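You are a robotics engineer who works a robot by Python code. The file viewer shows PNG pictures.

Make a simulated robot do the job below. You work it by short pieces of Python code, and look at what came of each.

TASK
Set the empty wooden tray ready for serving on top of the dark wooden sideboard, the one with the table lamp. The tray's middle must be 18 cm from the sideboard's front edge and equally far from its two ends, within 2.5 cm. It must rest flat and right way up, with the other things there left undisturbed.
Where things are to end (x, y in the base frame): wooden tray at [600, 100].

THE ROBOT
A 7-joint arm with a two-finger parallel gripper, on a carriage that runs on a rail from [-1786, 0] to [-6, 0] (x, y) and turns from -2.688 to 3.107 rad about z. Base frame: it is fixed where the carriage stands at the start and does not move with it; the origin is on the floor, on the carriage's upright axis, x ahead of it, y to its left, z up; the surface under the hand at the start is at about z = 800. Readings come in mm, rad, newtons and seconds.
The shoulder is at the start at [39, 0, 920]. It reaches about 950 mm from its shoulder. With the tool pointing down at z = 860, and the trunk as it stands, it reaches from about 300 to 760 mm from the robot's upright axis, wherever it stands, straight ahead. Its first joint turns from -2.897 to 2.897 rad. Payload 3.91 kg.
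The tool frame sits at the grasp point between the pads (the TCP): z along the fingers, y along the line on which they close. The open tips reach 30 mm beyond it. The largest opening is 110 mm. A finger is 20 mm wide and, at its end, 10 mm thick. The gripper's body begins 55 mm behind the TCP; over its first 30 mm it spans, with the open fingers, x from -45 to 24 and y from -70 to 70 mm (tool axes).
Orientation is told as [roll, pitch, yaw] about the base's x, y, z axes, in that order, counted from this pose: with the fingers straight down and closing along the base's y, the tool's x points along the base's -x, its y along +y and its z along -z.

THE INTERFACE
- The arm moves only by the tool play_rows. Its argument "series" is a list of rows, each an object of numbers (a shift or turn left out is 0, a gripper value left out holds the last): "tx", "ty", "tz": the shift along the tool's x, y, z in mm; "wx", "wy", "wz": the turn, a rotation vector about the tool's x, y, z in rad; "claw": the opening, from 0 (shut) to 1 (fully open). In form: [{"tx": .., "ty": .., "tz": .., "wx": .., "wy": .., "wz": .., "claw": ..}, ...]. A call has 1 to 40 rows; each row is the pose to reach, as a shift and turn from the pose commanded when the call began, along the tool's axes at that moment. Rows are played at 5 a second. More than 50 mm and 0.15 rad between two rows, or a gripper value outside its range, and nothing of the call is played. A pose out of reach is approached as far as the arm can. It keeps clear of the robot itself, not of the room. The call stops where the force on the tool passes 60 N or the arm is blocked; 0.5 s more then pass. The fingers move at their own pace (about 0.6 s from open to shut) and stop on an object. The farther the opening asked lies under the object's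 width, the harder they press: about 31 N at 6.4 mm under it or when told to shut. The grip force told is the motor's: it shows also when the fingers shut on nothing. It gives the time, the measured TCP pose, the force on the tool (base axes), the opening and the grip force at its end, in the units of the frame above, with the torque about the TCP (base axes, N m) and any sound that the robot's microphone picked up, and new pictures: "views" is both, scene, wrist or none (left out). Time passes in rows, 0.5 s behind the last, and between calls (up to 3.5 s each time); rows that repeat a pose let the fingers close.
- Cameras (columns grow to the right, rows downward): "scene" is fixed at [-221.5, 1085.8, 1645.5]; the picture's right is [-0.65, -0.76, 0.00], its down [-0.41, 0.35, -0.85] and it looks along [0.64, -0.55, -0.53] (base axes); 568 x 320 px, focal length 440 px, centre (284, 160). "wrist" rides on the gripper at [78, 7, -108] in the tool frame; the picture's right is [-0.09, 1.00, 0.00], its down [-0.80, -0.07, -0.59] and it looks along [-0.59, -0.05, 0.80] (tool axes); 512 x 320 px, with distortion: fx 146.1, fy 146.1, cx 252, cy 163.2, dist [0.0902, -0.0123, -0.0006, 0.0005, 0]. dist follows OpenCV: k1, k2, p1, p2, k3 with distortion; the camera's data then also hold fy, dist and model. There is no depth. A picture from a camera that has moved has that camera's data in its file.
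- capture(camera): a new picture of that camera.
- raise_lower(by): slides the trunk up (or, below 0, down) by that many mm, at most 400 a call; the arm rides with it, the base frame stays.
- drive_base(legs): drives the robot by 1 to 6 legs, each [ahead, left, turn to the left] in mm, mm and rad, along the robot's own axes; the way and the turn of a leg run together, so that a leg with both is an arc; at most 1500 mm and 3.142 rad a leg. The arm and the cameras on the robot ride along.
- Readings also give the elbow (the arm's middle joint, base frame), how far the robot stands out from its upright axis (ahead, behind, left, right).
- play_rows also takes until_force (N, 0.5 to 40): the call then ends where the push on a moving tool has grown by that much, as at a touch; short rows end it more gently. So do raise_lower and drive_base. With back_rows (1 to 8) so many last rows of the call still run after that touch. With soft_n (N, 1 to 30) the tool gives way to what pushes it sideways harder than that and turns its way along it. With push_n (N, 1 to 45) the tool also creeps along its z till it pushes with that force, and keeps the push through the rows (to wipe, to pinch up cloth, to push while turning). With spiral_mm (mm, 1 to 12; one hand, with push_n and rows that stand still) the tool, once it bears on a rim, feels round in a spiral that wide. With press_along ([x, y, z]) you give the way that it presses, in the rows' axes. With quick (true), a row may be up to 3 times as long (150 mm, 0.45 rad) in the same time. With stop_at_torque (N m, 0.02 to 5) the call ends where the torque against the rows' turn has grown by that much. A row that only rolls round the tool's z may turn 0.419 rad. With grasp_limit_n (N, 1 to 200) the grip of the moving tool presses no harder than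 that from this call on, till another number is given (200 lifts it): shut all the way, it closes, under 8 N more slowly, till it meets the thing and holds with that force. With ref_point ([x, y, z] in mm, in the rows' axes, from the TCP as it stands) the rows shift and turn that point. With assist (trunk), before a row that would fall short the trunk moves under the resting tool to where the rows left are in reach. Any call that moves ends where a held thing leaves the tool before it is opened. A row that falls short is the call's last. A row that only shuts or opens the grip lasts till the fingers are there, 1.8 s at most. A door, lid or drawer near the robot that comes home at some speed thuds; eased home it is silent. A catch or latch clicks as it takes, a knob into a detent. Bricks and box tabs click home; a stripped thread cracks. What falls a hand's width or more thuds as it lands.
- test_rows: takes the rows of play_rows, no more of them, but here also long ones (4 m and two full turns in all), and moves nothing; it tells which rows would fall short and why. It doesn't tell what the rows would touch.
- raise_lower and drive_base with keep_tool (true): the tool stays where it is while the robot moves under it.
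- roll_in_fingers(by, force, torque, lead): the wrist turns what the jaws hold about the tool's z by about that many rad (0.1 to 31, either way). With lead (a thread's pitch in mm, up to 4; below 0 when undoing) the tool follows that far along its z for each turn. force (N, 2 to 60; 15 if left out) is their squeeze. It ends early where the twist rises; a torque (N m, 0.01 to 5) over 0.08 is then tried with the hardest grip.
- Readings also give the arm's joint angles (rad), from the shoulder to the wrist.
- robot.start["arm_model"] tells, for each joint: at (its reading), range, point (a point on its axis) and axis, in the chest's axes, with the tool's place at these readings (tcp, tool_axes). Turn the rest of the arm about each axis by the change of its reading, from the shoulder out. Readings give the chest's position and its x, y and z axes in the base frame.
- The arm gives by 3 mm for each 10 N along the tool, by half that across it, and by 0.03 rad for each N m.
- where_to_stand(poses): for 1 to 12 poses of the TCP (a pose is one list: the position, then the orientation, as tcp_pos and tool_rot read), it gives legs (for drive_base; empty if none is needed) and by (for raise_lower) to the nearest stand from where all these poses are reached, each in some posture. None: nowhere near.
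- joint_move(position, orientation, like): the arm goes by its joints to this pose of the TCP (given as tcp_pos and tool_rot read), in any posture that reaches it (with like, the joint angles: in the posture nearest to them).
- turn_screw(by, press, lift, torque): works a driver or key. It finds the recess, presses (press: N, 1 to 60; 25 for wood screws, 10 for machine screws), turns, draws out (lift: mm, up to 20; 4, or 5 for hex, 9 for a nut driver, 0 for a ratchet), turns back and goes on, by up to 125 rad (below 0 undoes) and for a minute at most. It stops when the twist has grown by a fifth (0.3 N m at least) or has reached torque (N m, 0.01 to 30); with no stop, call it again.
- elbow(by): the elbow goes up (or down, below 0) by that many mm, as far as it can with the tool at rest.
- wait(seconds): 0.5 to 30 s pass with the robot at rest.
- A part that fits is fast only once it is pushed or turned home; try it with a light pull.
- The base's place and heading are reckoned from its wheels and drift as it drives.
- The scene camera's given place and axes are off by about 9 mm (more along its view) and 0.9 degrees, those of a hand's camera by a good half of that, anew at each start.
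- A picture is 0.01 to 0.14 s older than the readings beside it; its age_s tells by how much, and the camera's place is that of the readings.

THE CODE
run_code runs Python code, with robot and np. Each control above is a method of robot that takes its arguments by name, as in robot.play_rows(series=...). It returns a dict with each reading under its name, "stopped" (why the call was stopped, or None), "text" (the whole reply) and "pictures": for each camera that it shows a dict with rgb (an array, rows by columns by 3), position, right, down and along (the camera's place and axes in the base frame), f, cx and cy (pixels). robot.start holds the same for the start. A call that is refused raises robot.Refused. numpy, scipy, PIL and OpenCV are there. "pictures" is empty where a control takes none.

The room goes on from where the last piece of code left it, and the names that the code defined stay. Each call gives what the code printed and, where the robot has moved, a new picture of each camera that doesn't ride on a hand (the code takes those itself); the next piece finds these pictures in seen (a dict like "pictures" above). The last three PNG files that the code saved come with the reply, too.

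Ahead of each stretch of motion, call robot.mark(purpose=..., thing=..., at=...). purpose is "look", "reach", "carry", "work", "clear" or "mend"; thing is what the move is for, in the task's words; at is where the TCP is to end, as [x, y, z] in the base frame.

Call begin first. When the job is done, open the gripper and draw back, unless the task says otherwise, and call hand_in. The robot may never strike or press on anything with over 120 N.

Request:
begin()

```text
The code runs in /workdir/runs/start0.
time: 0.0
tcp_pos: [398.3, 187.2, 1100.1]
tool_rot: [-0.001, 0.0, 0.001]
force: [-0.4, 0.3, -0.2]
torque: [0.01, -0.01, 0.0]
grip_width: 109.9
gripper_force: 0.1
joint angles: [-0.483, 0.017, -0.005, 1.642, 0.0, 1.482, 0.478]
elbow: [74.3, 19.3, 1298.1]
trunk travel left (down, up): [-365.0, 225.0]
robot x, y, heading: [-2.0, -3.0, 0.0]
stands out: [453.0, 1994.0, 257.0, 209.0]
chest position: [-0.6, -0.5, 920.0]
chest axes: [[1.0, 0.0, 0.0], [0.0, 1.0, 0.0], [0.0, 0.0, 1.0]]
at 0 s; pictures: scene
```

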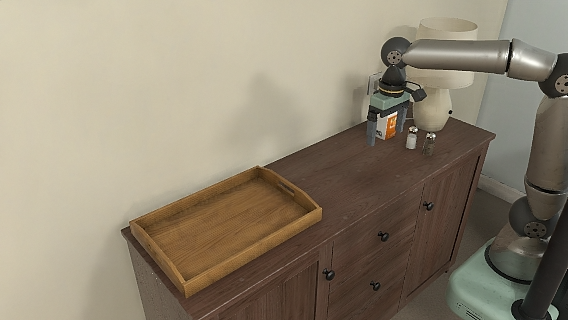

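```python
from PIL import Image
import cv2
s=robot.start
for k,v in s.items():
    if k not in('pictures',): print(k, v)
for k,p in s['pictures'].items():
    print(k,{a:(b if a!='rgb' else b.shape) for a,b in p.items()})
r=robot.capture(camera='scene'); sc=r['pictures']['scene']
r=robot.capture(camera='wrist'); w0=r['pictures']['wrist']
print({a:(b if a!='rgb' else b.shape) for a,b in w0.items()})
Image.fromarray(sc['rgb']).resize((1704,960),Image.LANCZOS).save('scene0.png')
Image.fromarray(w0['rgb']).resize((1536,960),Image.LANCZOS).save('wrist0.png')
```

```text
stopped None
text time: 0.0
tcp_pos: [398.3, 187.2, 1100.1]
tool_rot: [-0.001, 0.0, 0.001]
force: [-0.4, 0.3, -0.2]
torque: [0.01, -0.01, 0.0]
grip_width: 109.9
gripper_force: 0.1
joint angles: [-0.483, 0.017, -0.005, 1.642, 0.0, 1.482, 0.478]
elbow: [74.3, 19.3, 1298.1]
trunk travel left (down, up): [-365.0, 225.0]
robot x, y, heading: [-2.0, -3.0, 0.0]
stands out: [453.0, 1994.0, 257.0, 209.0]
chest position: [-0.6, -0.5, 920.0]
chest axes: [[1.0, 0.0, 0.0], [0.0, 1.0, 0.0], [0.0, 0.0, 1.0]]
time 0.0
tcp_pos [398.3, 187.2, 1100.1]
tool_rot [-0.001, 0.0, 0.001]
force [-0.4, 0.3, -0.2]
torque [0.01, -0.01, 0.0]
grip_width 109.9
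gripper_force 0.1
joint angles [-0.483, 0.017, -0.005, 1.642, 0.0, 1.482, 0.478]
elbow [74.3, 19.3, 1298.1]
trunk travel left (down, up) [-365.0, 225.0]
robot x, y, heading [-2.0, -3.0, 0.0]
stands out [453.0, 1994.0, 257.0, 209.0]
chest position [-0.6, -0.5, 920.0]
chest axes [[1.0, 0.0, 0.0], [0.0, 1.0, 0.0], [0.0, 0.0, 1.0]]
arm_model {'at': [-0.48276, 0.01728, -0.00454, 1.64218, 0.0, 1.48213, 0.47822], 'range': [[-2.86234, 2.86234], [-1.46608, 2.05949], [-2.56563, 2.56563], [0.03491, 2.56563], [-2.86234, 2.86234], [-2.00713, 2.00713], [-3.00197, 3.00197]], 'point': [[40.0, 0.0, -160.0], [40.0, 0.0, 0.0], [41.7, 0.9, 114.0], [79.3, 20.4, 379.3], [184.2, 74.8, 406.8], [400.7, 187.0, 385.1], [400.7, 187.0, 315.1]], 'axis': [[0.0, 0.0, -1.0], [-0.4642, 0.8857, 0.0], [0.0152, 0.008, 0.9999], [-0.4602, 0.8878, -0.0001], [0.8843, 0.4584, -0.0885], [-0.4602, 0.8878, -0.0001], [0.0001, -0.0001, -1.0]], 'slides': [False, False, False, False, False, False, False], 'tcp': [400.7, 187.0, 180.1], 'tool_axes': [[-1.0, 0.0, -0.0001], [0.0, 1.0, -0.0001], [0.0001, -0.0001, -1.0]]}
scene {'position': array([-221.5, 1085.8, 1645.5]), 'right': array([-0.6482, -0.7614,  0.    ]), 'down': array([-0.407 ,  0.3465, -0.8452]), 'along': array([ 0.6436, -0.5479, -0.5345]), 'f': 439.6, 'cx': 284.0, 'cy': 160.0, 'age_s': 0.04, 'rgb': (320, 568, 3)}
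wrist {'position': array([ 322.6,  193.9, 1208.5]), 'right': array([8.89e-02, 9.96e-01, 2.00e-04]), 'down': array([ 0.7996, -0.0715,  0.5962]), 'along': array([ 0.5938, -0.0528, -0.8029]), 'f': 146.1, 'cx': 252.0, 'cy': 163.2, 'fy': 146.1, 'dist': array([ 0.0902, -0.0123, -0.0006,  0.0005,  0.    ]), 'model': 'radial', 'age_s': 0.034, 'rgb': (320, 512, 3)}
{'position': array([ 322.6,  193.9, 1208.5]), 'right': array([8.89e-02, 9.96e-01, 2.00e-04]), 'down': array([ 0.7996, -0.0715,  0.5962]), 'along': array([ 0.5938, -0.0528, -0.8029]), 'f': 146.1, 'cx': 252.0, 'cy': 163.2, 'fy': 146.1, 'dist': array([ 0.0902, -0.0123, -0.0006,  0.0005,  0.    ]), 'model': 'radial', 'age_s': 0.034, 'rgb': (320, 512, 3)}
at 0 s; pictures: scene0.png, wrist0.png
```

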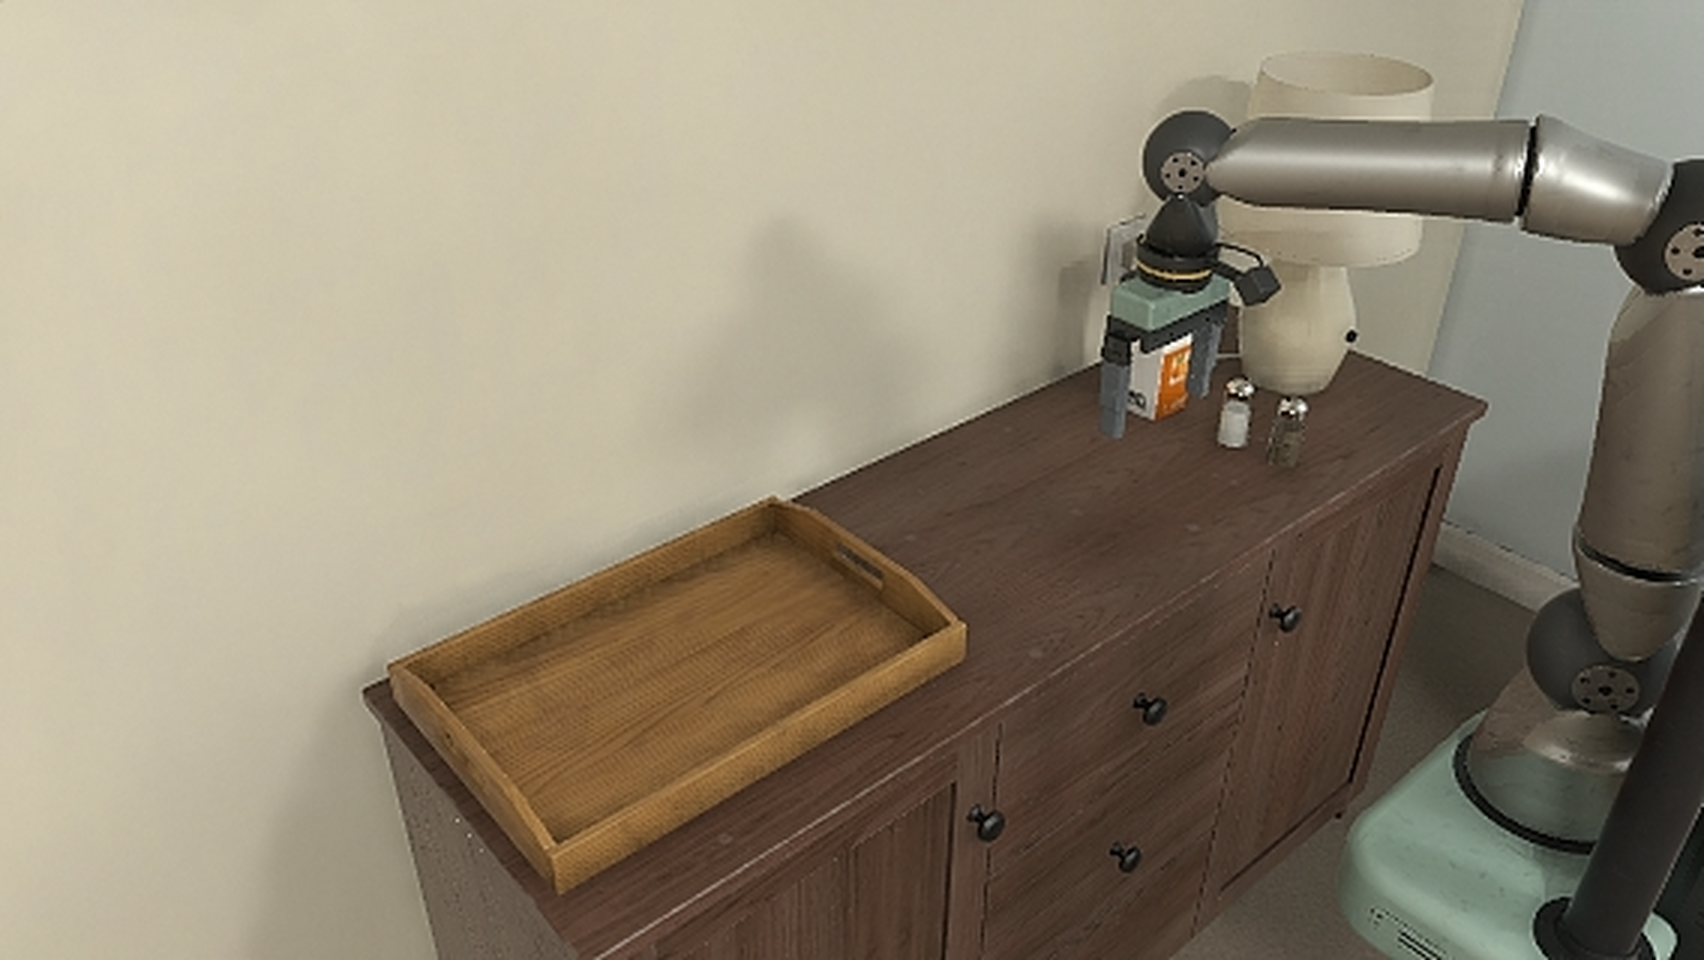

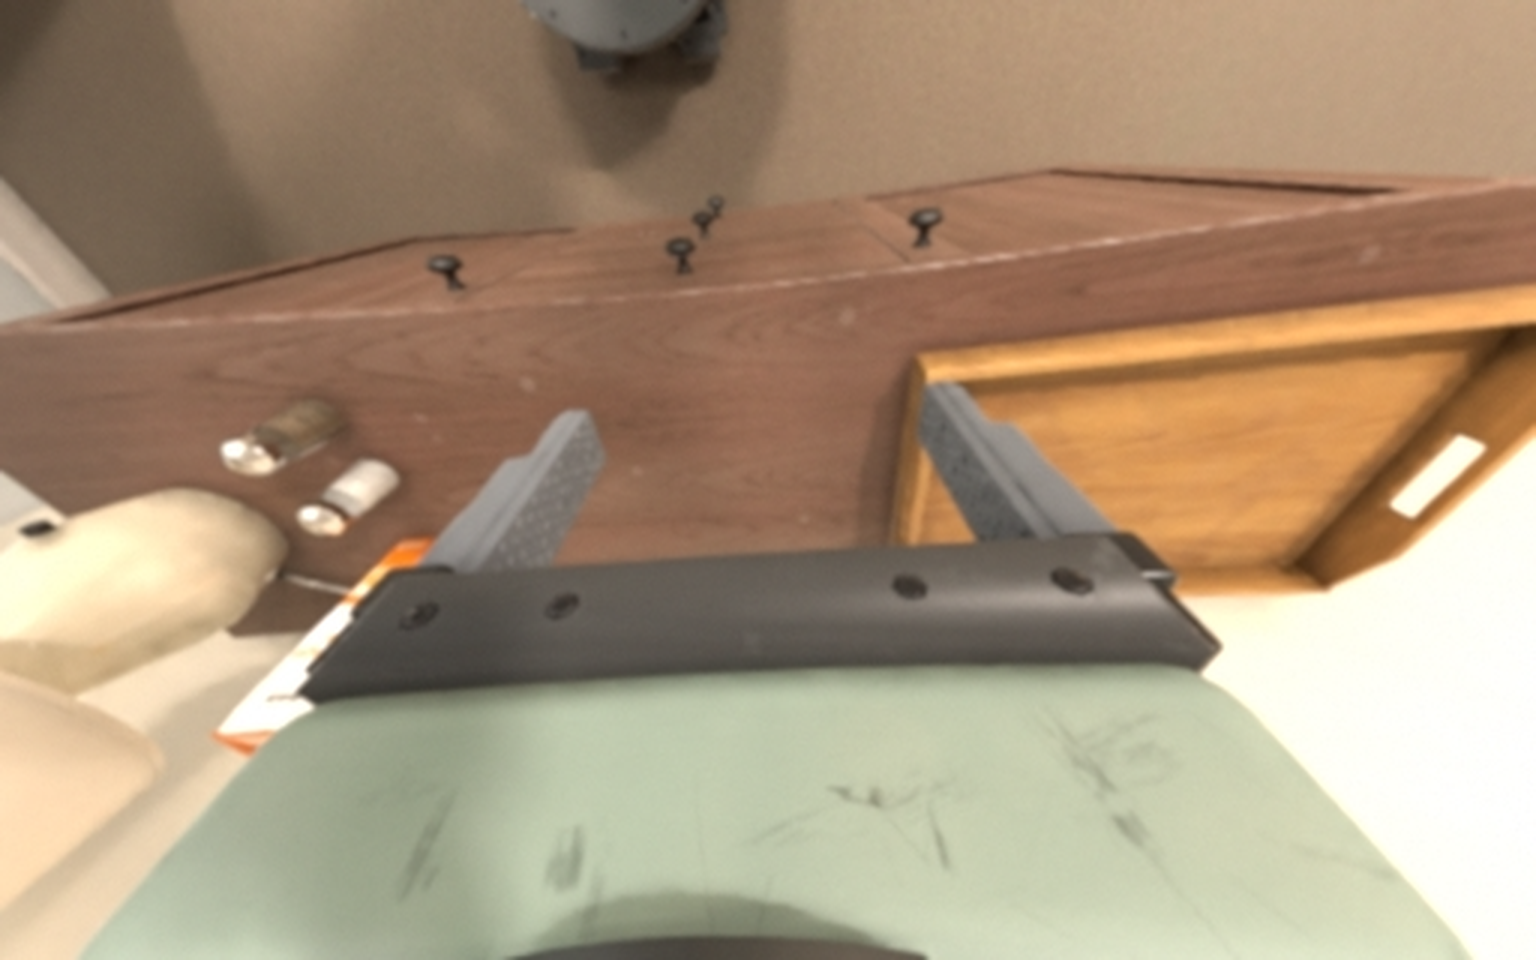

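```python
def ray(p,u,v):
    if 'dist' in p:
        K=np.array([[p['f'],0,p['cx']],[0,p['fy'],p['cy']],[0,0,1.]])
        q=cv2.undistortPointsIter(np.array([[[u,v]]],float),K,np.array(p['dist'],float),None,None,(3,100,1e-9))[0,0]
    else: q=[(u-p['cx'])/p['f'],(v-p['cy'])/p['f']]
    d=np.array(p['along'])+q[0]*np.array(p['right'])+q[1]*np.array(p['down'])
    return np.array(p['position'],float),d/np.linalg.norm(d)
def bp(p,u,v,z):
    o,d=ray(p,u,v); return o+d*(z-o[2])/d[2]
def proj(p,X):
    X=np.array(X,float)-p['position']; x=X@p['right']/(X@p['along']); y=X@p['down']/(X@p['along'])
    if 'dist' in p:
        k1,k2,p1,p2,k3=p['dist']; r2=x*x+y*y; g=1+k1*r2+k2*r2*r2+k3*r2**3
        x,y=x*g+2*p1*x*y+p2*(r2+2*x*x), y*g+p1*(r2+2*y*y)+2*p2*x*y
    return np.array([p['cx']+p['f']*x,p['cy']+p.get('fy',p['f'])*y])
def tri(obs):
    A=np.zeros((3,3));b=np.zeros(3); R=[ray(*o) for o in obs]
    for o,d in R:
        M=np.eye(3)-np.outer(d,d);A+=M;b+=M@o
    X=np.linalg.solve(A,b)
    return X,[np.linalg.norm(np.cross(X-o,d)) for o,d in R]
U=lambda a,b,s=3:((a+.5)/s-.5,(b+.5)/s-.5)
np.set_printoptions(precision=1,suppress=True)
for n,(a,b),z in [('sb back left',(362,690),800),('sb front right',(1487,405),800),('sb front',(612,955),800),('sb front2',(1000,716),800),('sb back',(800,497),800),('sb back2',(1095,367),800),('sb right',(1355,351),800),
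 ('tray FL bot',(560,893),800),('tray FR bot',(965,658),800),('tray FL top',(553,853),850),('tray FR top',(965,624),850),('tray BL top',(389,667),850),('tray BR top',(775,496),850),
 ('salt',(1232,443),800),('pepper',(1283,461),800),('box',(1157,419),800),('box',(1186,407),800),('box',(1128,413),800),('lamp',(1290,380),800)]:
    print(n,bp(sc,*U(a,b),z))
print()
for n,(a,b),z in [('front',(300,318),800),('front',(700,291),800),('front',(1100,241),800),('front',(1500,183),800),('tray FR top',(920,357),850),('tray front',(1530,288),850),('tray BL',(1330,590),850),('salt',(375,480),800),('pepper',(320,420),800)]:
    print(n,bp(w0,*U(a,b),z))
print(tri([(sc,*U(965,624)),(w0,*U(920,357))]))
print(tri([(sc,*U(389,667)),(w0,*U(1330,590))]))
print('knob',tri([(sc,*U(1155,711)),(w0,*U(680,248))]))
print('knob',tri([(sc,*U(991,825)),(w0,*U(926,219))]))
print('knob',tri([(sc,*U(1290,618)),(w0,*U(444,264))]))
print('spot',tri([(sc,*U(1036,653)),(w0,*U(847,316))]))
print('spot',tri([(sc,*U(726,838)),(w0,*U(1369,253))]))
print('spot',tri([(sc,*U(1192,528)),(w0,*U(528,384))]))
def crop(p,box,s,name):
    im=Image.fromarray(p['rgb']).crop(box); im.resize((im.width*s,im.height*s),Image.BICUBIC).save(name)
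crop(sc,(110,150,340,310),7,'c1.png')
crop(sc,(350,70,510,180),8,'c2.png')
```

```text
sb back left [816.2 820.8 800. ]
sb front right [ 397.1 -539.6  800. ]
sb front [399.6 799.1 800. ]
sb front2 [394.1 381.1 800. ]
sb back [810.2 289.4 800. ]
sb back2 [ 804.3 -229.   800. ]
sb right [ 597.4 -548.1  800. ]
tray FL bot [477.8 799.4 800. ]
tray FR bot [475.2 347.1 800. ]
tray FL top [474.5 800.7 850. ]
tray FR top [470.2 355.3 850. ]
tray BL top [769.4 804.5 850. ]
tray BR top [768.7 356.4 850. ]
salt [ 555.9 -201.5  800. ]
pepper [ 489.1 -213.1  800. ]
box [ 655.7 -178.3  800. ]
box [ 651.2 -232.8  800. ]
box [ 690.3 -162.1  800. ]
lamp [ 606.4 -402.2  800. ]

front [ 409.7 -201.7  800. ]
front [408.7 137.3 800. ]
front [407.4 454.7 800. ]
front [406.2 704.2 800. ]
tray FR top [464.2 315.1 850. ]
tray front [463.7 710.7 850. ]
tray BL [778.  779.1 850. ]
salt [ 573.9 -243.5  800. ]
pepper [ 501.5 -250.3  800. ]
(array([484.8, 329.1, 820.7]), [np.float64(8.898954522833096), np.float64(8.898954522833273)])
(array([791.5, 798.7, 835.8]), [np.float64(2.7815684149375275), np.float64(2.7815684149376074)])
knob (array([402.7, 102.3, 634.8]), [np.float64(5.182294363173737), np.float64(5.182294363173793)])
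knob (array([399.7, 370.8, 641.7]), [np.float64(3.143246777661029), np.float64(3.143246777661146)])
knob (array([ 402.6, -163.1,  634.1]), [np.float64(7.236615918289294), np.float64(7.236615918289339)])
spot (array([448.7, 267.9, 778.9]), [np.float64(2.328551424800196), np.float64(2.328551424800166)])
spot (array([444.7, 660. , 791.9]), [np.float64(0.11870409181046664), np.float64(0.1187040918104223)])
spot (array([496.6, -59.5, 763.2]), [np.float64(5.229456072077644), np.float64(5.2294560720777055)])
at 0 s; pictures: c1.png, c2.png
```

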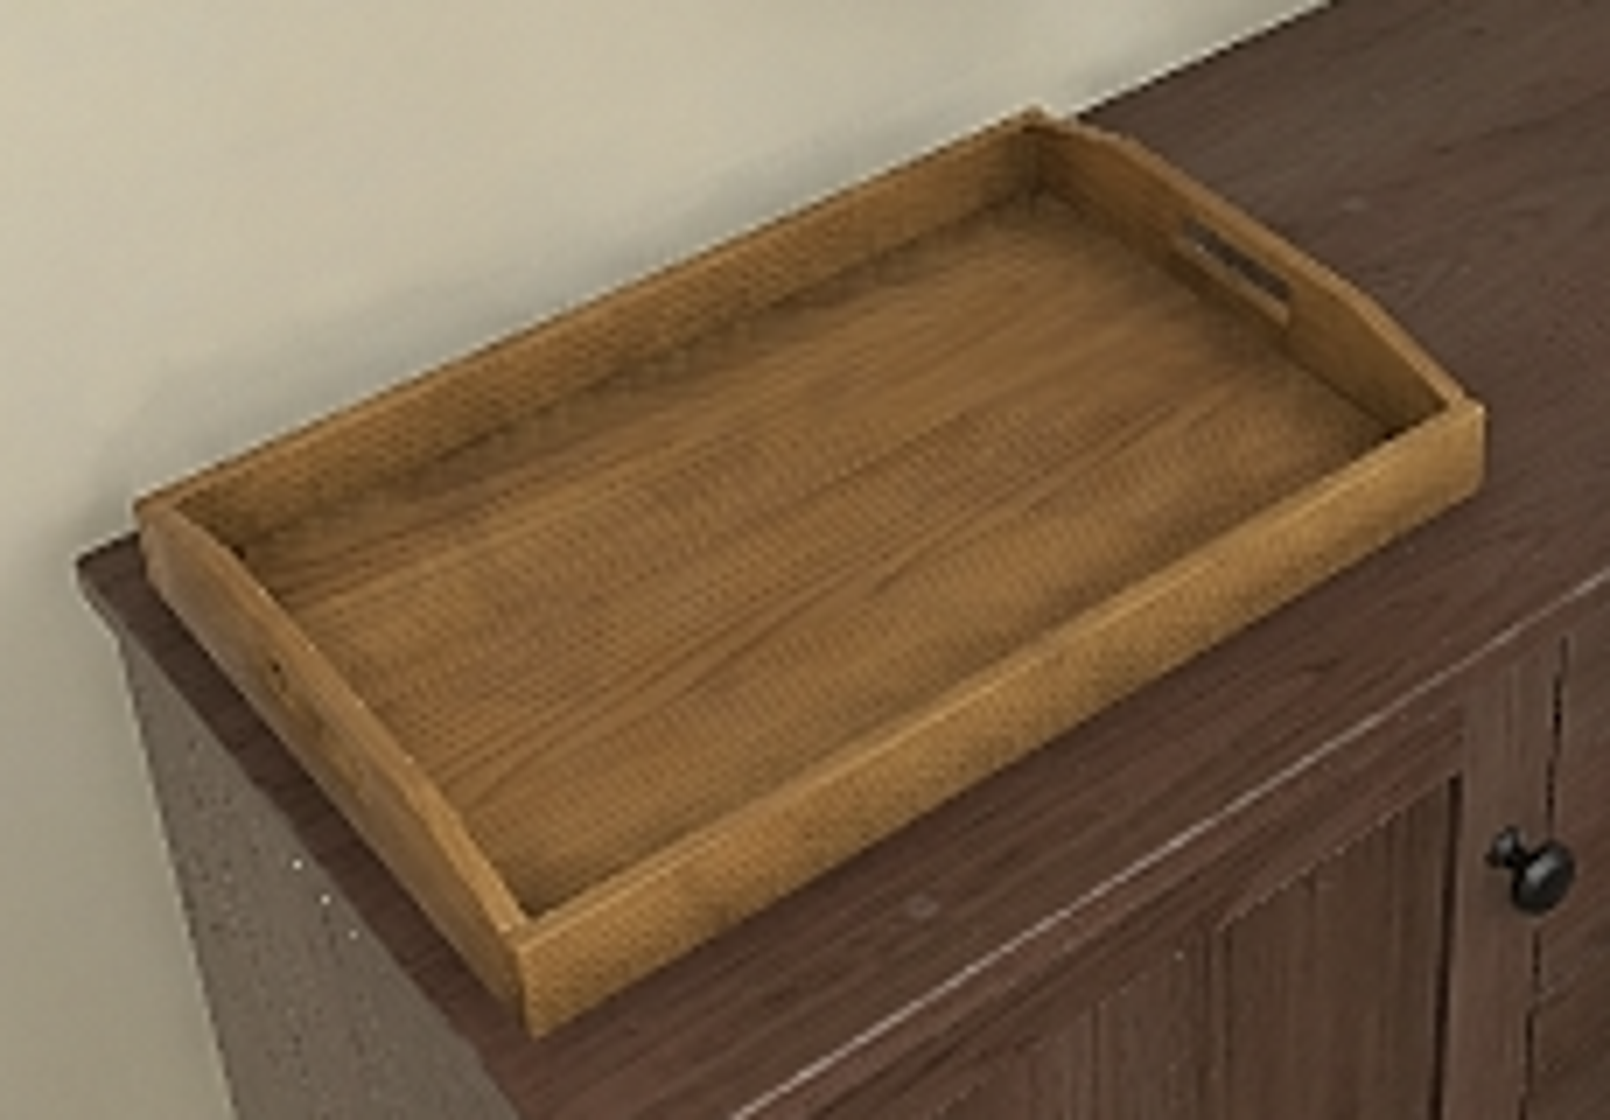

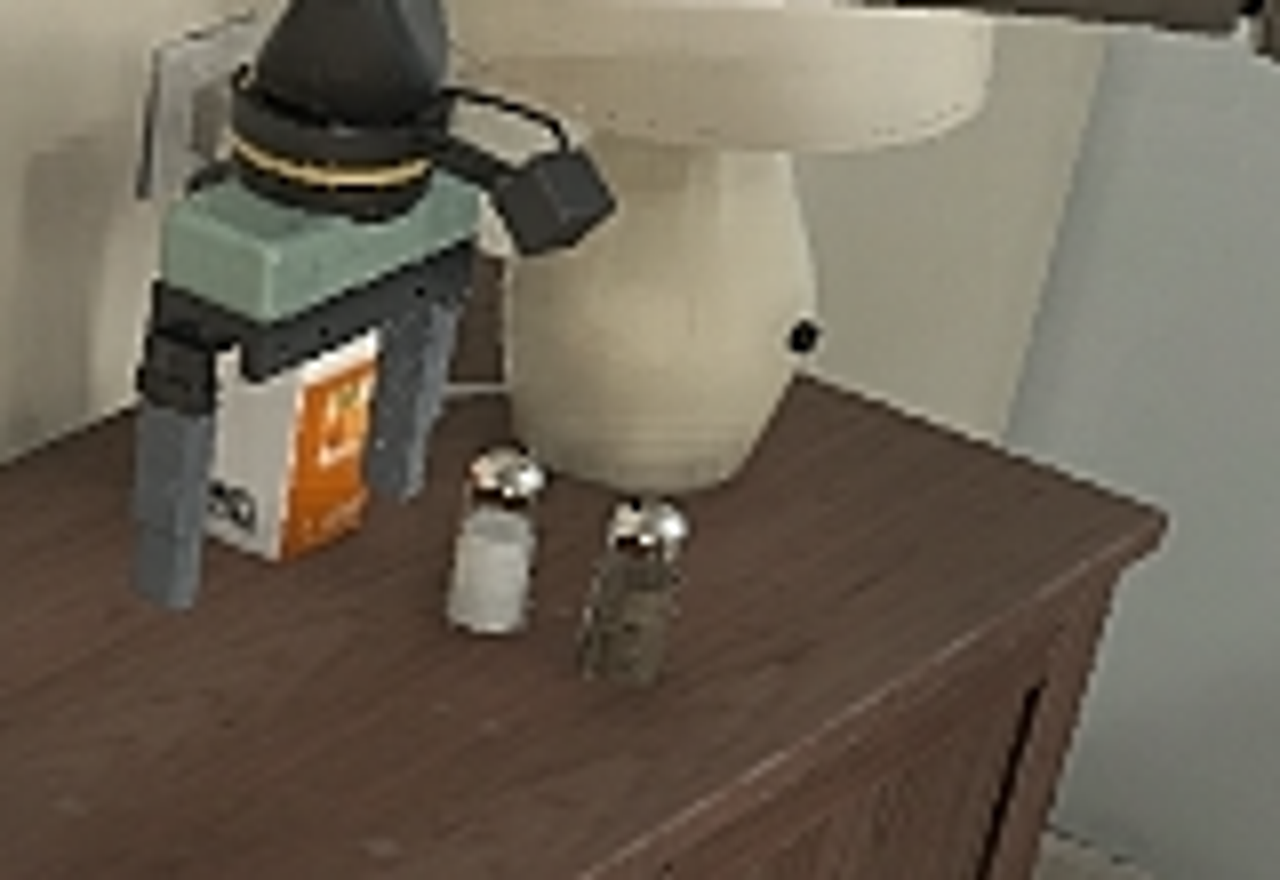

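```python
def avg(cam,n=8):
    ps=[robot.capture(camera=cam)['pictures'][cam] for _ in range(n)]
    p=dict(ps[-1]); p['rgb']=np.mean([q['rgb'].astype(float) for q in ps],0).round().astype(np.uint8); return p
sc=avg('scene'); w0=avg('wrist')
def crop(p,box,s,name,gain=1,pts=None):
    a=np.clip(p['rgb'].astype(float)*gain,0,255).astype(np.uint8)
    im=Image.fromarray(a).crop(box); im=np.array(im.resize((im.width*s,im.height*s),Image.BICUBIC))
    if pts is not None:
        for q in pts: cv2.circle(im,(int(round((q[0]-box[0]+.5)*s-.5)),int(round((q[1]-box[1]+.5)*s-.5))),2,(0,255,255),-1)
    Image.fromarray(im).save(name)
crop(w0,(270,40,512,215),7,'c1.png')
crop(w0,(0,50,270,260),6,'c2.png')
crop(sc,(280,100,510,320),6,'c3.png',1.7)
```

```text
at 0 s; pictures: c1.png, c2.png, c3.png
```

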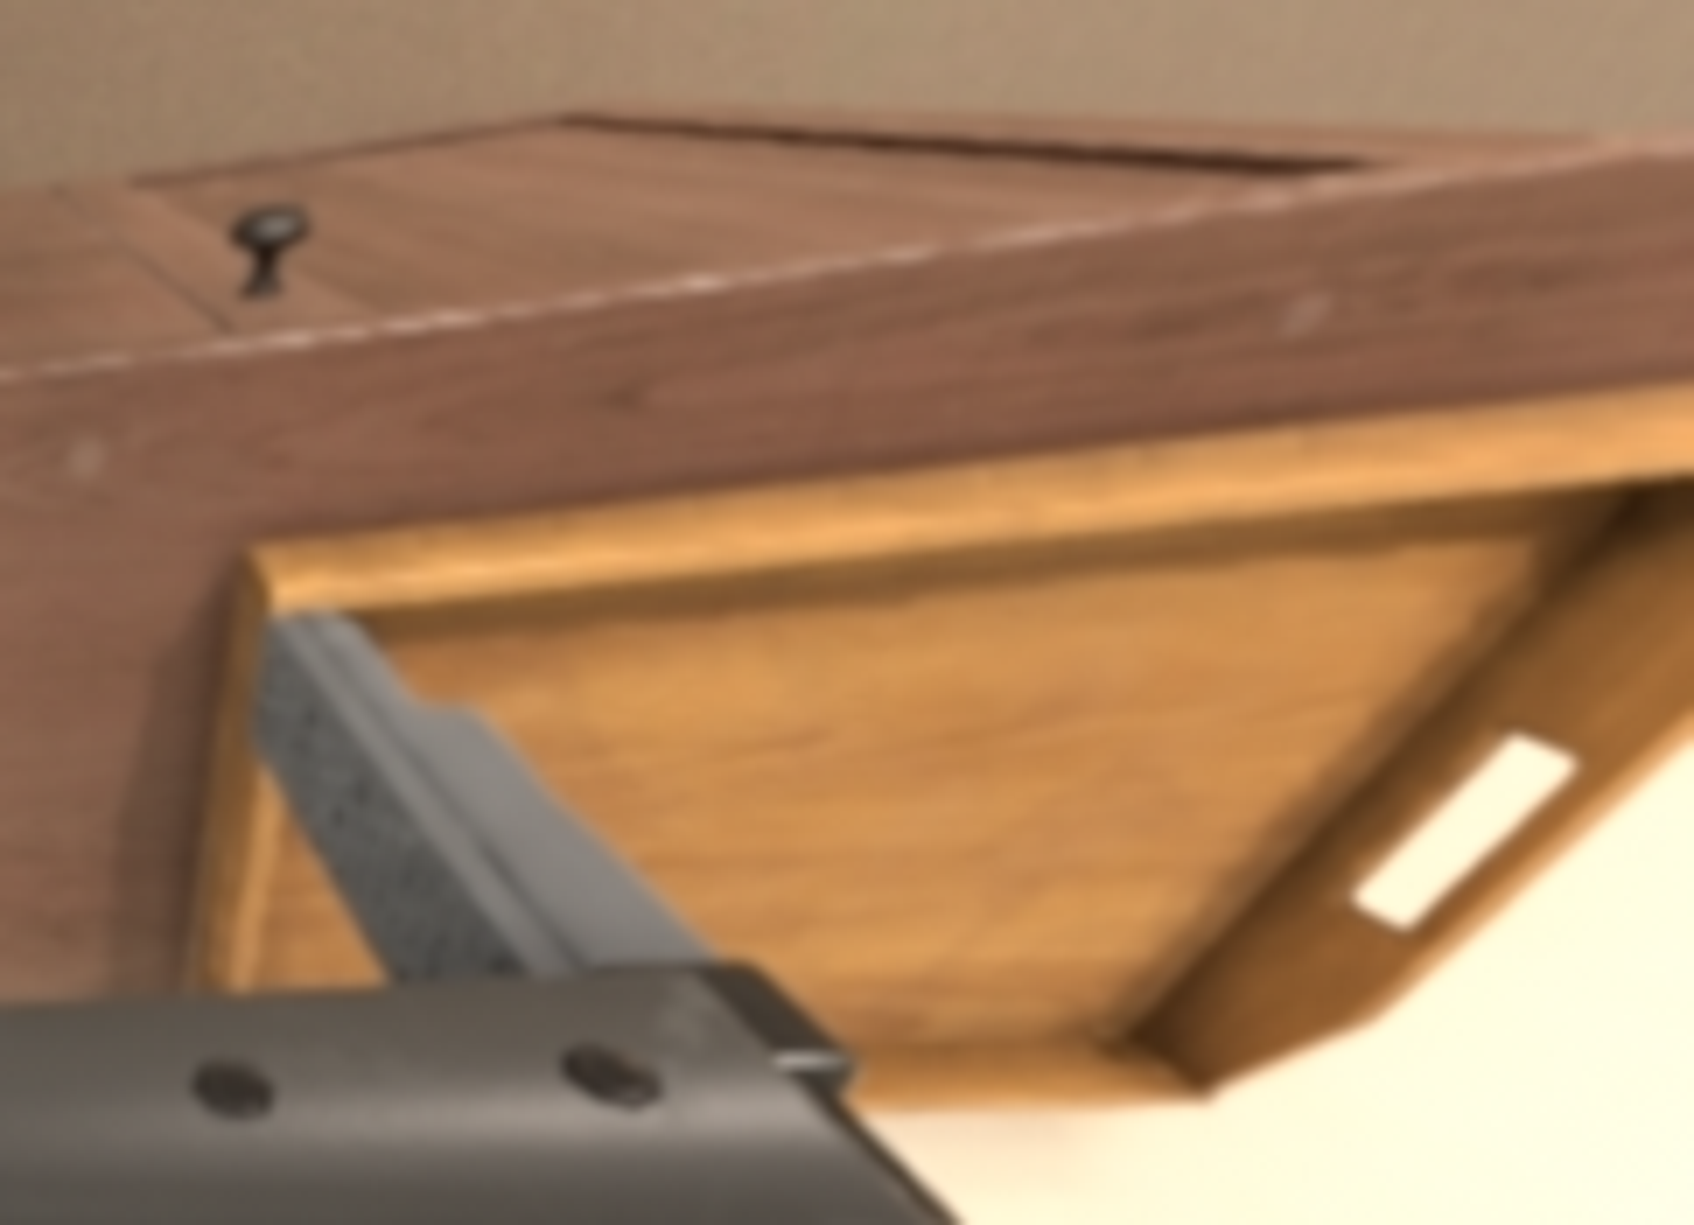

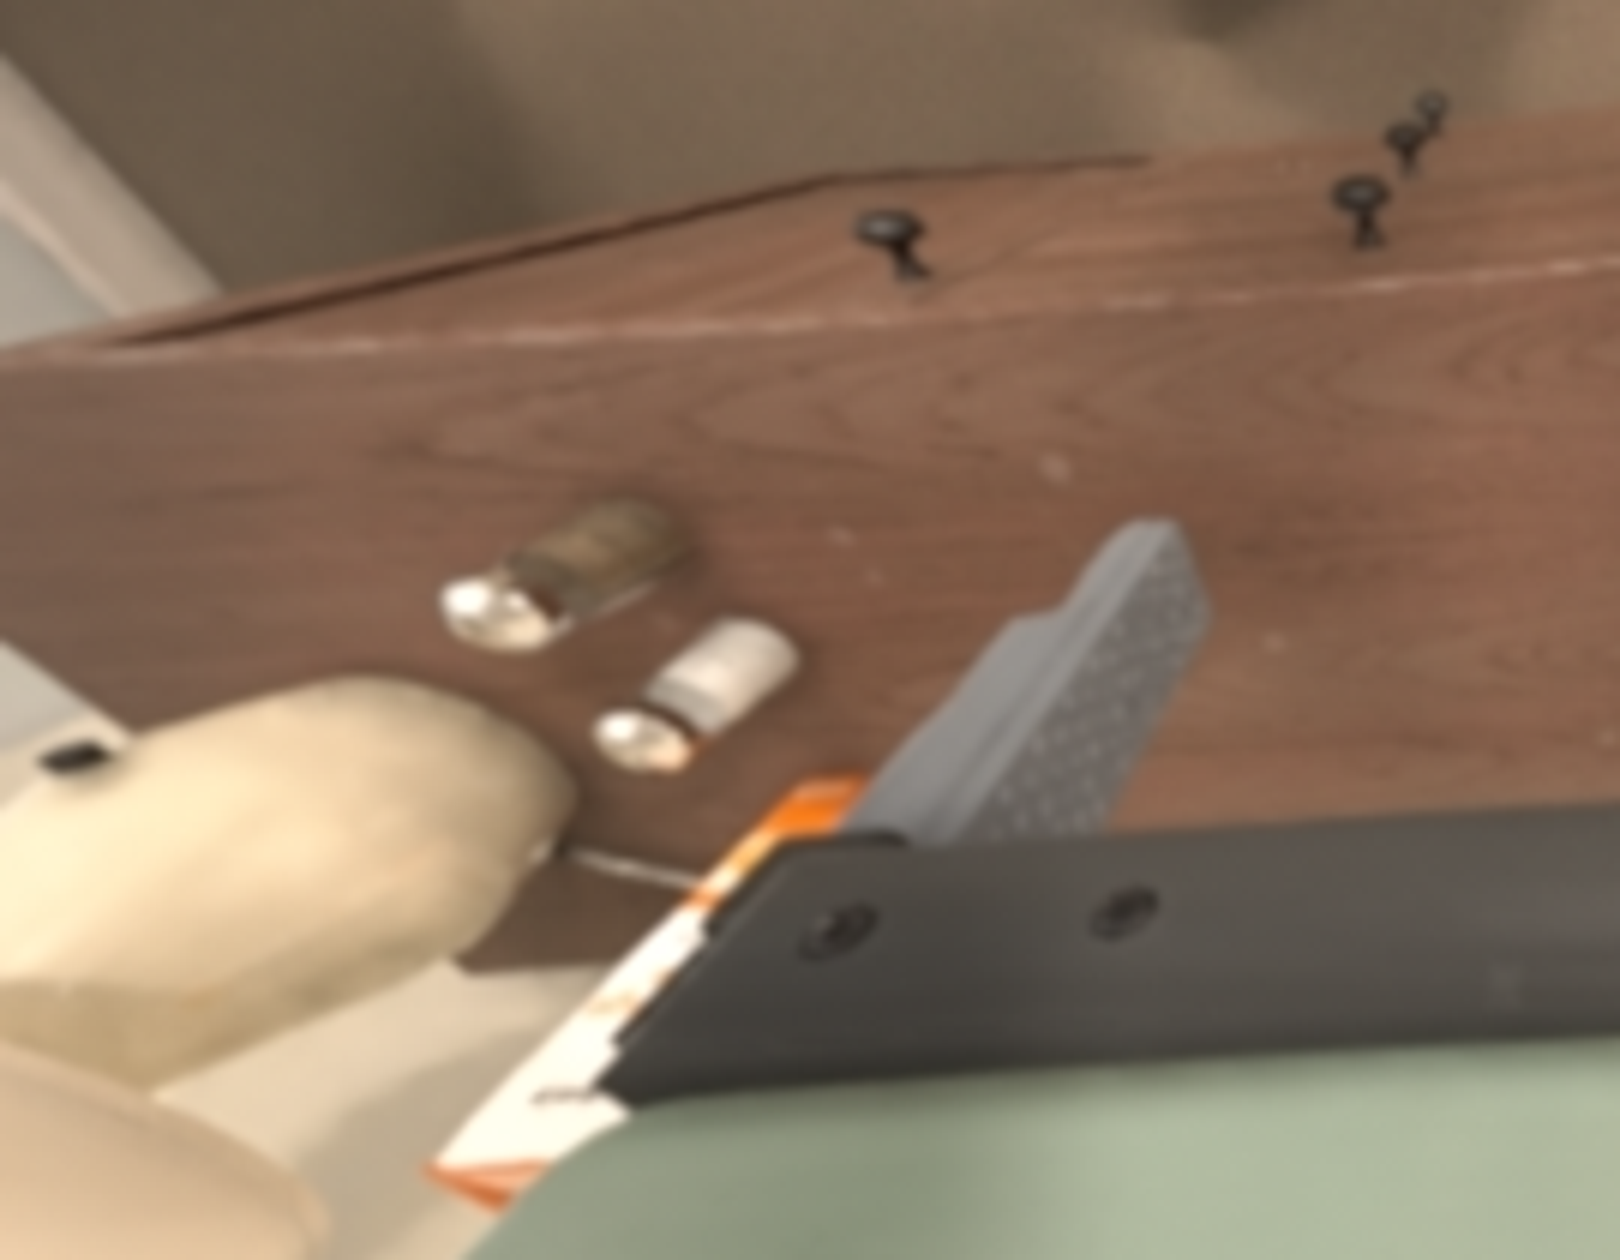

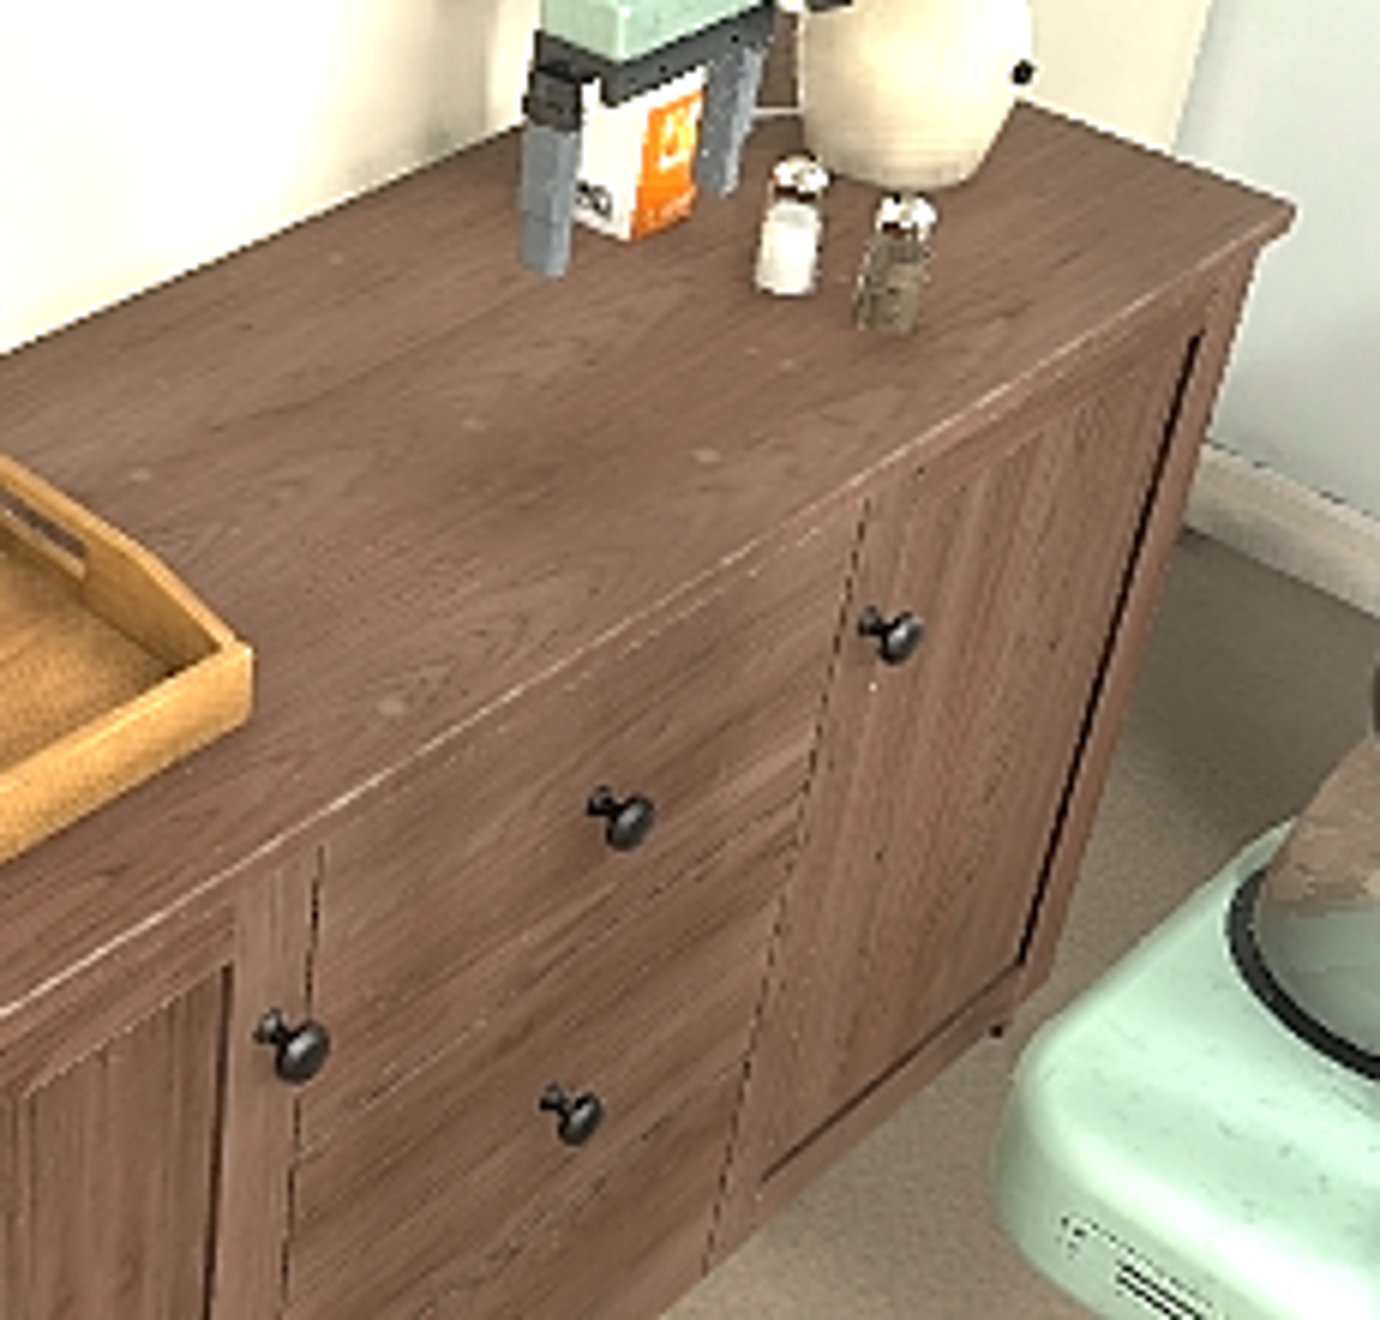

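```python
from scipy.spatial.transform import Rotation as Rot
from scipy.optimize import least_squares
R0=np.diag([-1.,1,-1])
def toolR(rpy): return Rot.from_euler('xyz',rpy).as_matrix()@R0
w0['R']=toolR(s['tool_rot']); w0['tcp']=np.array(s['tcp_pos'])
def C(box,sx): return lambda a,b:np.array([box[0]+(a+.5)/sx-.5,box[1]+(b+.5)/sx-.5])
Wa=C((270,40),7);Wb=C((0,50),6);Sa=C((280,100),6);Sb=C((110,150),7);Sc=C((350,70),8);F3=C((0,0),3)
def adj(p,d):
    q=dict(p); B=p.get('R',np.eye(3))
    Rr=Rot.from_rotvec(B@d[3:]).as_matrix()
    q['position']=p['position']+B@d[:3]
    for k in('right','down','along'): q[k]=Rr@p[k]
    return q
P0=dict(ds=np.zeros(6),dw=np.zeros(6),sb=np.array([800,420,820,100,700,0.]),tr=np.array([625,560,0,450,300,45.]),
  s1=np.array([448,268.]),s2=np.array([445,660.]),s3=np.array([496,-60.]),s4=np.array([590,50.]),s5=np.array([520,-150.]),
  k1=np.array([400,635.]),k2=np.array([400,640,267.]),k3=np.array([400,430.]),sw=np.array([520,-450,900.]),pan=np.array([430,600,700,150.]))
def rot2(a): return np.array([[np.cos(a),-np.sin(a)],[np.sin(a),np.cos(a)]])
def SB(P,x,dy,z): 
    c=np.array([600,P['sb'][3]]); return np.r_[c+rot2(P['sb'][5])@np.array([x-600,dy]),z]
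def TR(P,a,b,h,key='tr',inset=0):
    t=P[key]; L,W,H=P['tr'][3:6]; return np.r_[t[:2]+rot2(t[2])@np.array([a*(W/2-inset),b*(L/2-inset)]),P['sb'][0]+h*H]
def lres(p,uv,A,B):
    o,d=ray(p,*uv); n=np.cross(A-o,B-o); n/=np.linalg.norm(n); return [d@n*p['f']/ (d@p['along'])]
def base_res(P):
    S=adj(sc,P['ds']);W=adj(w0,P['dw']); r=[]
    zs,xf,xb,yc,hl,_=P['sb']
    def pt(p,uv,X,sg=.5): r.extend((proj(p,X)-uv)/sg)
    def ln(p,uv,A,B,sg=.5): r.extend(np.array(lres(p,uv,A,B))/sg)
    r.extend(P['ds']/np.r_[[7]*3,[.011]*3]); r.extend(P['dw']/np.r_[[3.5]*3,[.006]*3])
    r.append((zs-800)/8)
    for k,a,b in[('s1',Sa(390,707),Wa(84,458)),('s2',Sb(921,907),Wa(1305,314)),('s3',Sa(706,456),Wb(1054,467)),('s4',Sa(472,424),Wb(1275,641)),('s5',Sa(788,364),Wb(842,536))]:
        X=np.r_[P[k],zs]; pt(S,a,X);pt(W,b,X)
    for X,a,b in[(SB(P,P['k1'][0],0,P['k1'][1]),Sa(630,821),Wb(1360,194)),(SB(P,P['k3'][0],0,P['k3'][1]),Sa(579,1117),Wb(1405,138)),
        (SB(P,P['k2'][0],P['k2'][2],P['k2'][1]),Sa(301,1050),Wa(270,228)),(SB(P,P['k2'][0],-P['k2'][2],P['k2'][1]),Sa(901,638),Wb(889,228)),(P['sw'],Sa(1022,72),Wb(76,758))]:
        pt(S,a,X);pt(W,b,X)
    FL,FR,BL,BR=SB(P,xf,hl,zs),SB(P,xf,-hl,zs),SB(P,xb,hl,zs),SB(P,xb,-hl,zs)
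    for uv in[Sb(745,1113),Sb(1250,790),Sa(345,799),Sa(730,557),Sa(1000,389)]: ln(S,uv,FL,FR)
    for uv in[Wb(340,346),Wb(770,324),Wb(1380,284),Wa(290,339),Wa(700,283),Wa(1200,210),Wa(1600,153)]: ln(W,uv,FL,FR)
    pt(S,Sa(1296,205),FR,1); pt(S,Sb(74,560),BL,1); pt(W,Wb(468,976),BR,1)
    for uv in[Sa(0,356),Sa(515,128),Sb(1200,60)]: ln(S,uv,BL,BR)
    ln(S,Sa(1030,102),FR,BR); ln(W,Wb(60,682),FR,BR,1)
    pt(S,Sb(535,1038),TR(P,-1,1,0),.8); pt(S,Sb(1482,490),TR(P,-1,-1,0),.8)
    pt(S,Sb(522,943),TR(P,-1,1,1),.8); pt(S,Sb(1486,405),TR(P,-1,-1,1),.8)
    pt(S,Sb(133,503),TR(P,1,1,1),.8); pt(S,Sb(1034,104),TR(P,1,-1,1),.8)
    pt(W,Wa(247,546),TR(P,-1,-1,0),.8); ln(W,Wa(1000,456),TR(P,-1,-1,0),TR(P,-1,1,0),.8); ln(W,Wa(1650,383),TR(P,-1,-1,0),TR(P,-1,1,0),.8)
    pt(W,Wa(1213,1102),TR(P,1,1,1),1.2)
    # finger tips
    pt(S,Sc(168,602),w0['tcp']+w0['R']@np.array([0,60,30]),1.2)
    pt(S,Sc(396,492),w0['tcp']+w0['R']@np.array([0,-60,30]),1.5)
    return r
def solve(P0,fn):
    keys=list(P0); sz=np.cumsum([0]+[len(P0[k]) for k in keys])
    un=lambda x:{k:x[sz[i]:sz[i+1]] for i,k in enumerate(keys)}
    o=least_squares(lambda x:np.array(fn(un(x))),np.concatenate([P0[k] for k in keys]),x_scale='jac',loss='soft_l1',f_scale=2)
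    sd=np.sqrt(np.diag(np.linalg.pinv(o.jac.T@o.jac)))
    return un(o.x),un(sd),o
P0.pop('pan')
P,SD,o=solve(P0,base_res)
np.set_printoptions(precision=3,suppress=True,linewidth=150)
for k in P: print(k,P[k],SD[k])
print(np.round(o.fun,1))
```

```text
ds [ 0.526 -3.543  5.658 -0.009 -0.001 -0.001] [5.517 6.021 4.971 0.003 0.004 0.004]
dw [-2.626  1.628 -0.664  0.01  -0.009  0.   ] [2.858 3.182 2.568 0.002 0.005 0.005]
sb [797.787 415.666 833.704  99.537 704.795   0.003] [3.749 3.143 5.832 4.073 5.407 0.005]
tr [640.615 555.593   0.004 460.336 308.653  46.591] [4.632 3.418 0.006 3.592 3.421 1.89 ]
s1 [448.078 260.723] [3.372 3.258]
s2 [449.228 647.564] [3.935 3.524]
s3 [486.266 -48.136] [3.726 4.707]
s4 [595.875  31.295] [4.252 4.398]
s5 [ 515.768 -167.581] [4.076 5.534]
k1 [402.314 658.651] [3.639 5.152]
k2 [402.206 656.703 260.967] [3.531 4.788 2.198]
k3 [403.011 421.512] [4.334 6.673]
sw [ 557.186 -459.79   889.664] [ 8.866 20.23   9.634]
[ 0.1 -0.5  0.8 -0.8 -0.1 -0.1 -0.8  0.5 -0.2  1.7 -1.6  0.1 -0.3  0.5 -0.5  0.5  0.2 -0.4  0.1 -0.3 -0.3  0.3 -0.4  0.3 -0.1  0.2 -0.2  0.2  0.
 -0.   0.1 -0.   0.1  0.2  0.1  0.1  0.2  0.2  0.   0.2  0.2  0.5  0.3  0.3  0.2 -0.5 -0.1 -0.2  0.1 -0.1  0.4 -0.1  0.2  0.9 -1.   0.4 -0.1  0.
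  0.2  0.2 -0.3 -0.3 -0.4 -0.1  0.4 -0.2 -0.1 -0.  -0.1 -0.3 -0.3  0.2  0.2 -0.1  0.4 -0.3  0.3  0.5 -0.7 -0.  -0.1  0.8 -0.4 -0.1  0.3 -0.7  0.3
  0.1 -0.4 -0.3 -0.4 -0.1  0.1  0.1 -0.2 -0.4 -0.6 -0.3]
at 0 s; pictures: none, as the robot has not moved
```

```python
S=adj(sc,P['ds'])
for n,(a,b) in [('salt',(1232,443)),('pepper',(1283,461)),('box',(1157,419)),('box',(1128,413))]: print(n,bp(S,*U(a,b),P['sb'][0]))
cmd=dict(p=np.array(s['tcp_pos'],float),R=toolR([0,0,0]),c=1.0)
def row(p,R,c=None):
    t=cmd['R'].T@(np.array(p)-cmd['p']); w=Rot.from_matrix(cmd['R'].T@R).as_rotvec()
    d=dict(zip(('tx','ty','tz','wx','wy','wz'),map(float,np.r_[t,w])))
    if c is not None: d['claw']=float(c)
    return d
Rg=toolR([0,0,np.pi/2])
print(robot.test_rows(series=[row([491,555,910],Rg),row([491,555,838],Rg),row([485,555,880],Rg),row([450,100,880],Rg),row([450,100,838],Rg)])['text'])
```

```text
salt [ 574.43  -245.163  797.787]
pepper [ 506.027 -257.065  797.787]
box [ 676.543 -221.273  797.787]
box [ 711.864 -204.504  797.787]
every row is in reach
at 0 s; pictures: scene
```

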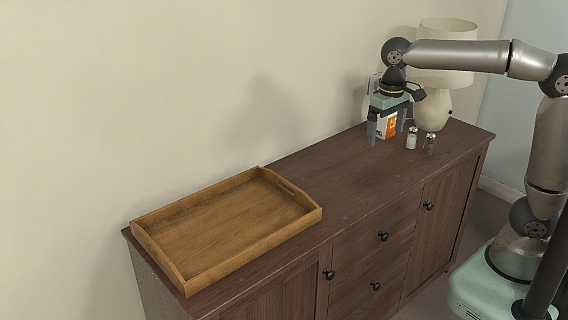

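```python
from scipy.spatial.transform import Slerp
from math import comb
def bez(pts,t):
    pts=np.array(pts,float);n=len(pts)-1
    return sum(comb(n,i)*t**i*(1-t)**(n-i)*pts[i] for i in range(n+1))
ease=lambda t:t*t*(3-2*t)
def path(pts,R,n,c=None):
    sl=Slerp([0,1],Rot.from_matrix([cmd['R'],R])); out=[]
    for i in range(1,n+1):
        t=ease(i/n); out.append((bez([cmd['p']]+list(pts),t),sl(t).as_matrix(),None if c is None else cmd['c']+(c-cmd['c'])*t))
    return out
def play(ps,**kw):
    r=robot.play_rows(series=[row(*q) for q in ps],**kw)
    if r['stopped']: cmd['p']=np.array(r['tcp_pos'],float);cmd['R']=toolR(r['tool_rot'])
    else: cmd['p']=np.array(ps[-1][0],float);cmd['R']=ps[-1][1]
    if ps[-1][2] is not None: cmd['c']=ps[-1][2]
    print(r['stopped']);print(r['text']); return r
robot.mark(purpose='reach',thing='wooden tray',at=[491,555,838])
r=play(path([[480,545,1060],[491,555,900]],Rg,19,0.42))
w1=avg('wrist');w1['R']=toolR(r['tool_rot']);w1['tcp']=np.array(r['tcp_pos']); s1=avg('scene')
W=adj(w1,P['dw'])
pts=[proj(W,TR(P,-1,b,h)) for b in np.linspace(-.3,1,14) for h in(1,)]+[proj(W,TR(P,a,1,1)) for a in(-1,1)]
crop(w1,(0,0,512,320),3,'c1.png',1,pts)
crop(s1,(110,110,340,320),6,'c2.png',1.2)
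```

```text
None
time: 4.3
tcp_pos: [493.0, 554.7, 899.6]
tool_rot: [-0.002, 0.001, 1.569]
force: [-0.9, -0.5, -0.3]
torque: [0.01, 0.0, 0.0]
grip_width: 46.3
gripper_force: 0.0
joint angles: [-0.829, 1.129, 0.291, 0.403, -0.264, 1.623, -0.628]
elbow: [274.3, 271.7, 1049.1]
joints allow a turn about the tool's z of: [3.665, -2.443]
trunk travel left (down, up): [-365.0, 225.0]
robot x, y, heading: [-2.0, -3.0, 0.0]
stands out: [549.0, 1994.0, 610.0, 209.0]
chest position: [-0.5, -0.4, 920.0]
chest axes: [[1.0, 0.0, -0.0001], [0.0, 1.0, -0.0002], [0.0001, 0.0002, 1.0]]
at 4 s; pictures: scene, c1.png, c2.png
```

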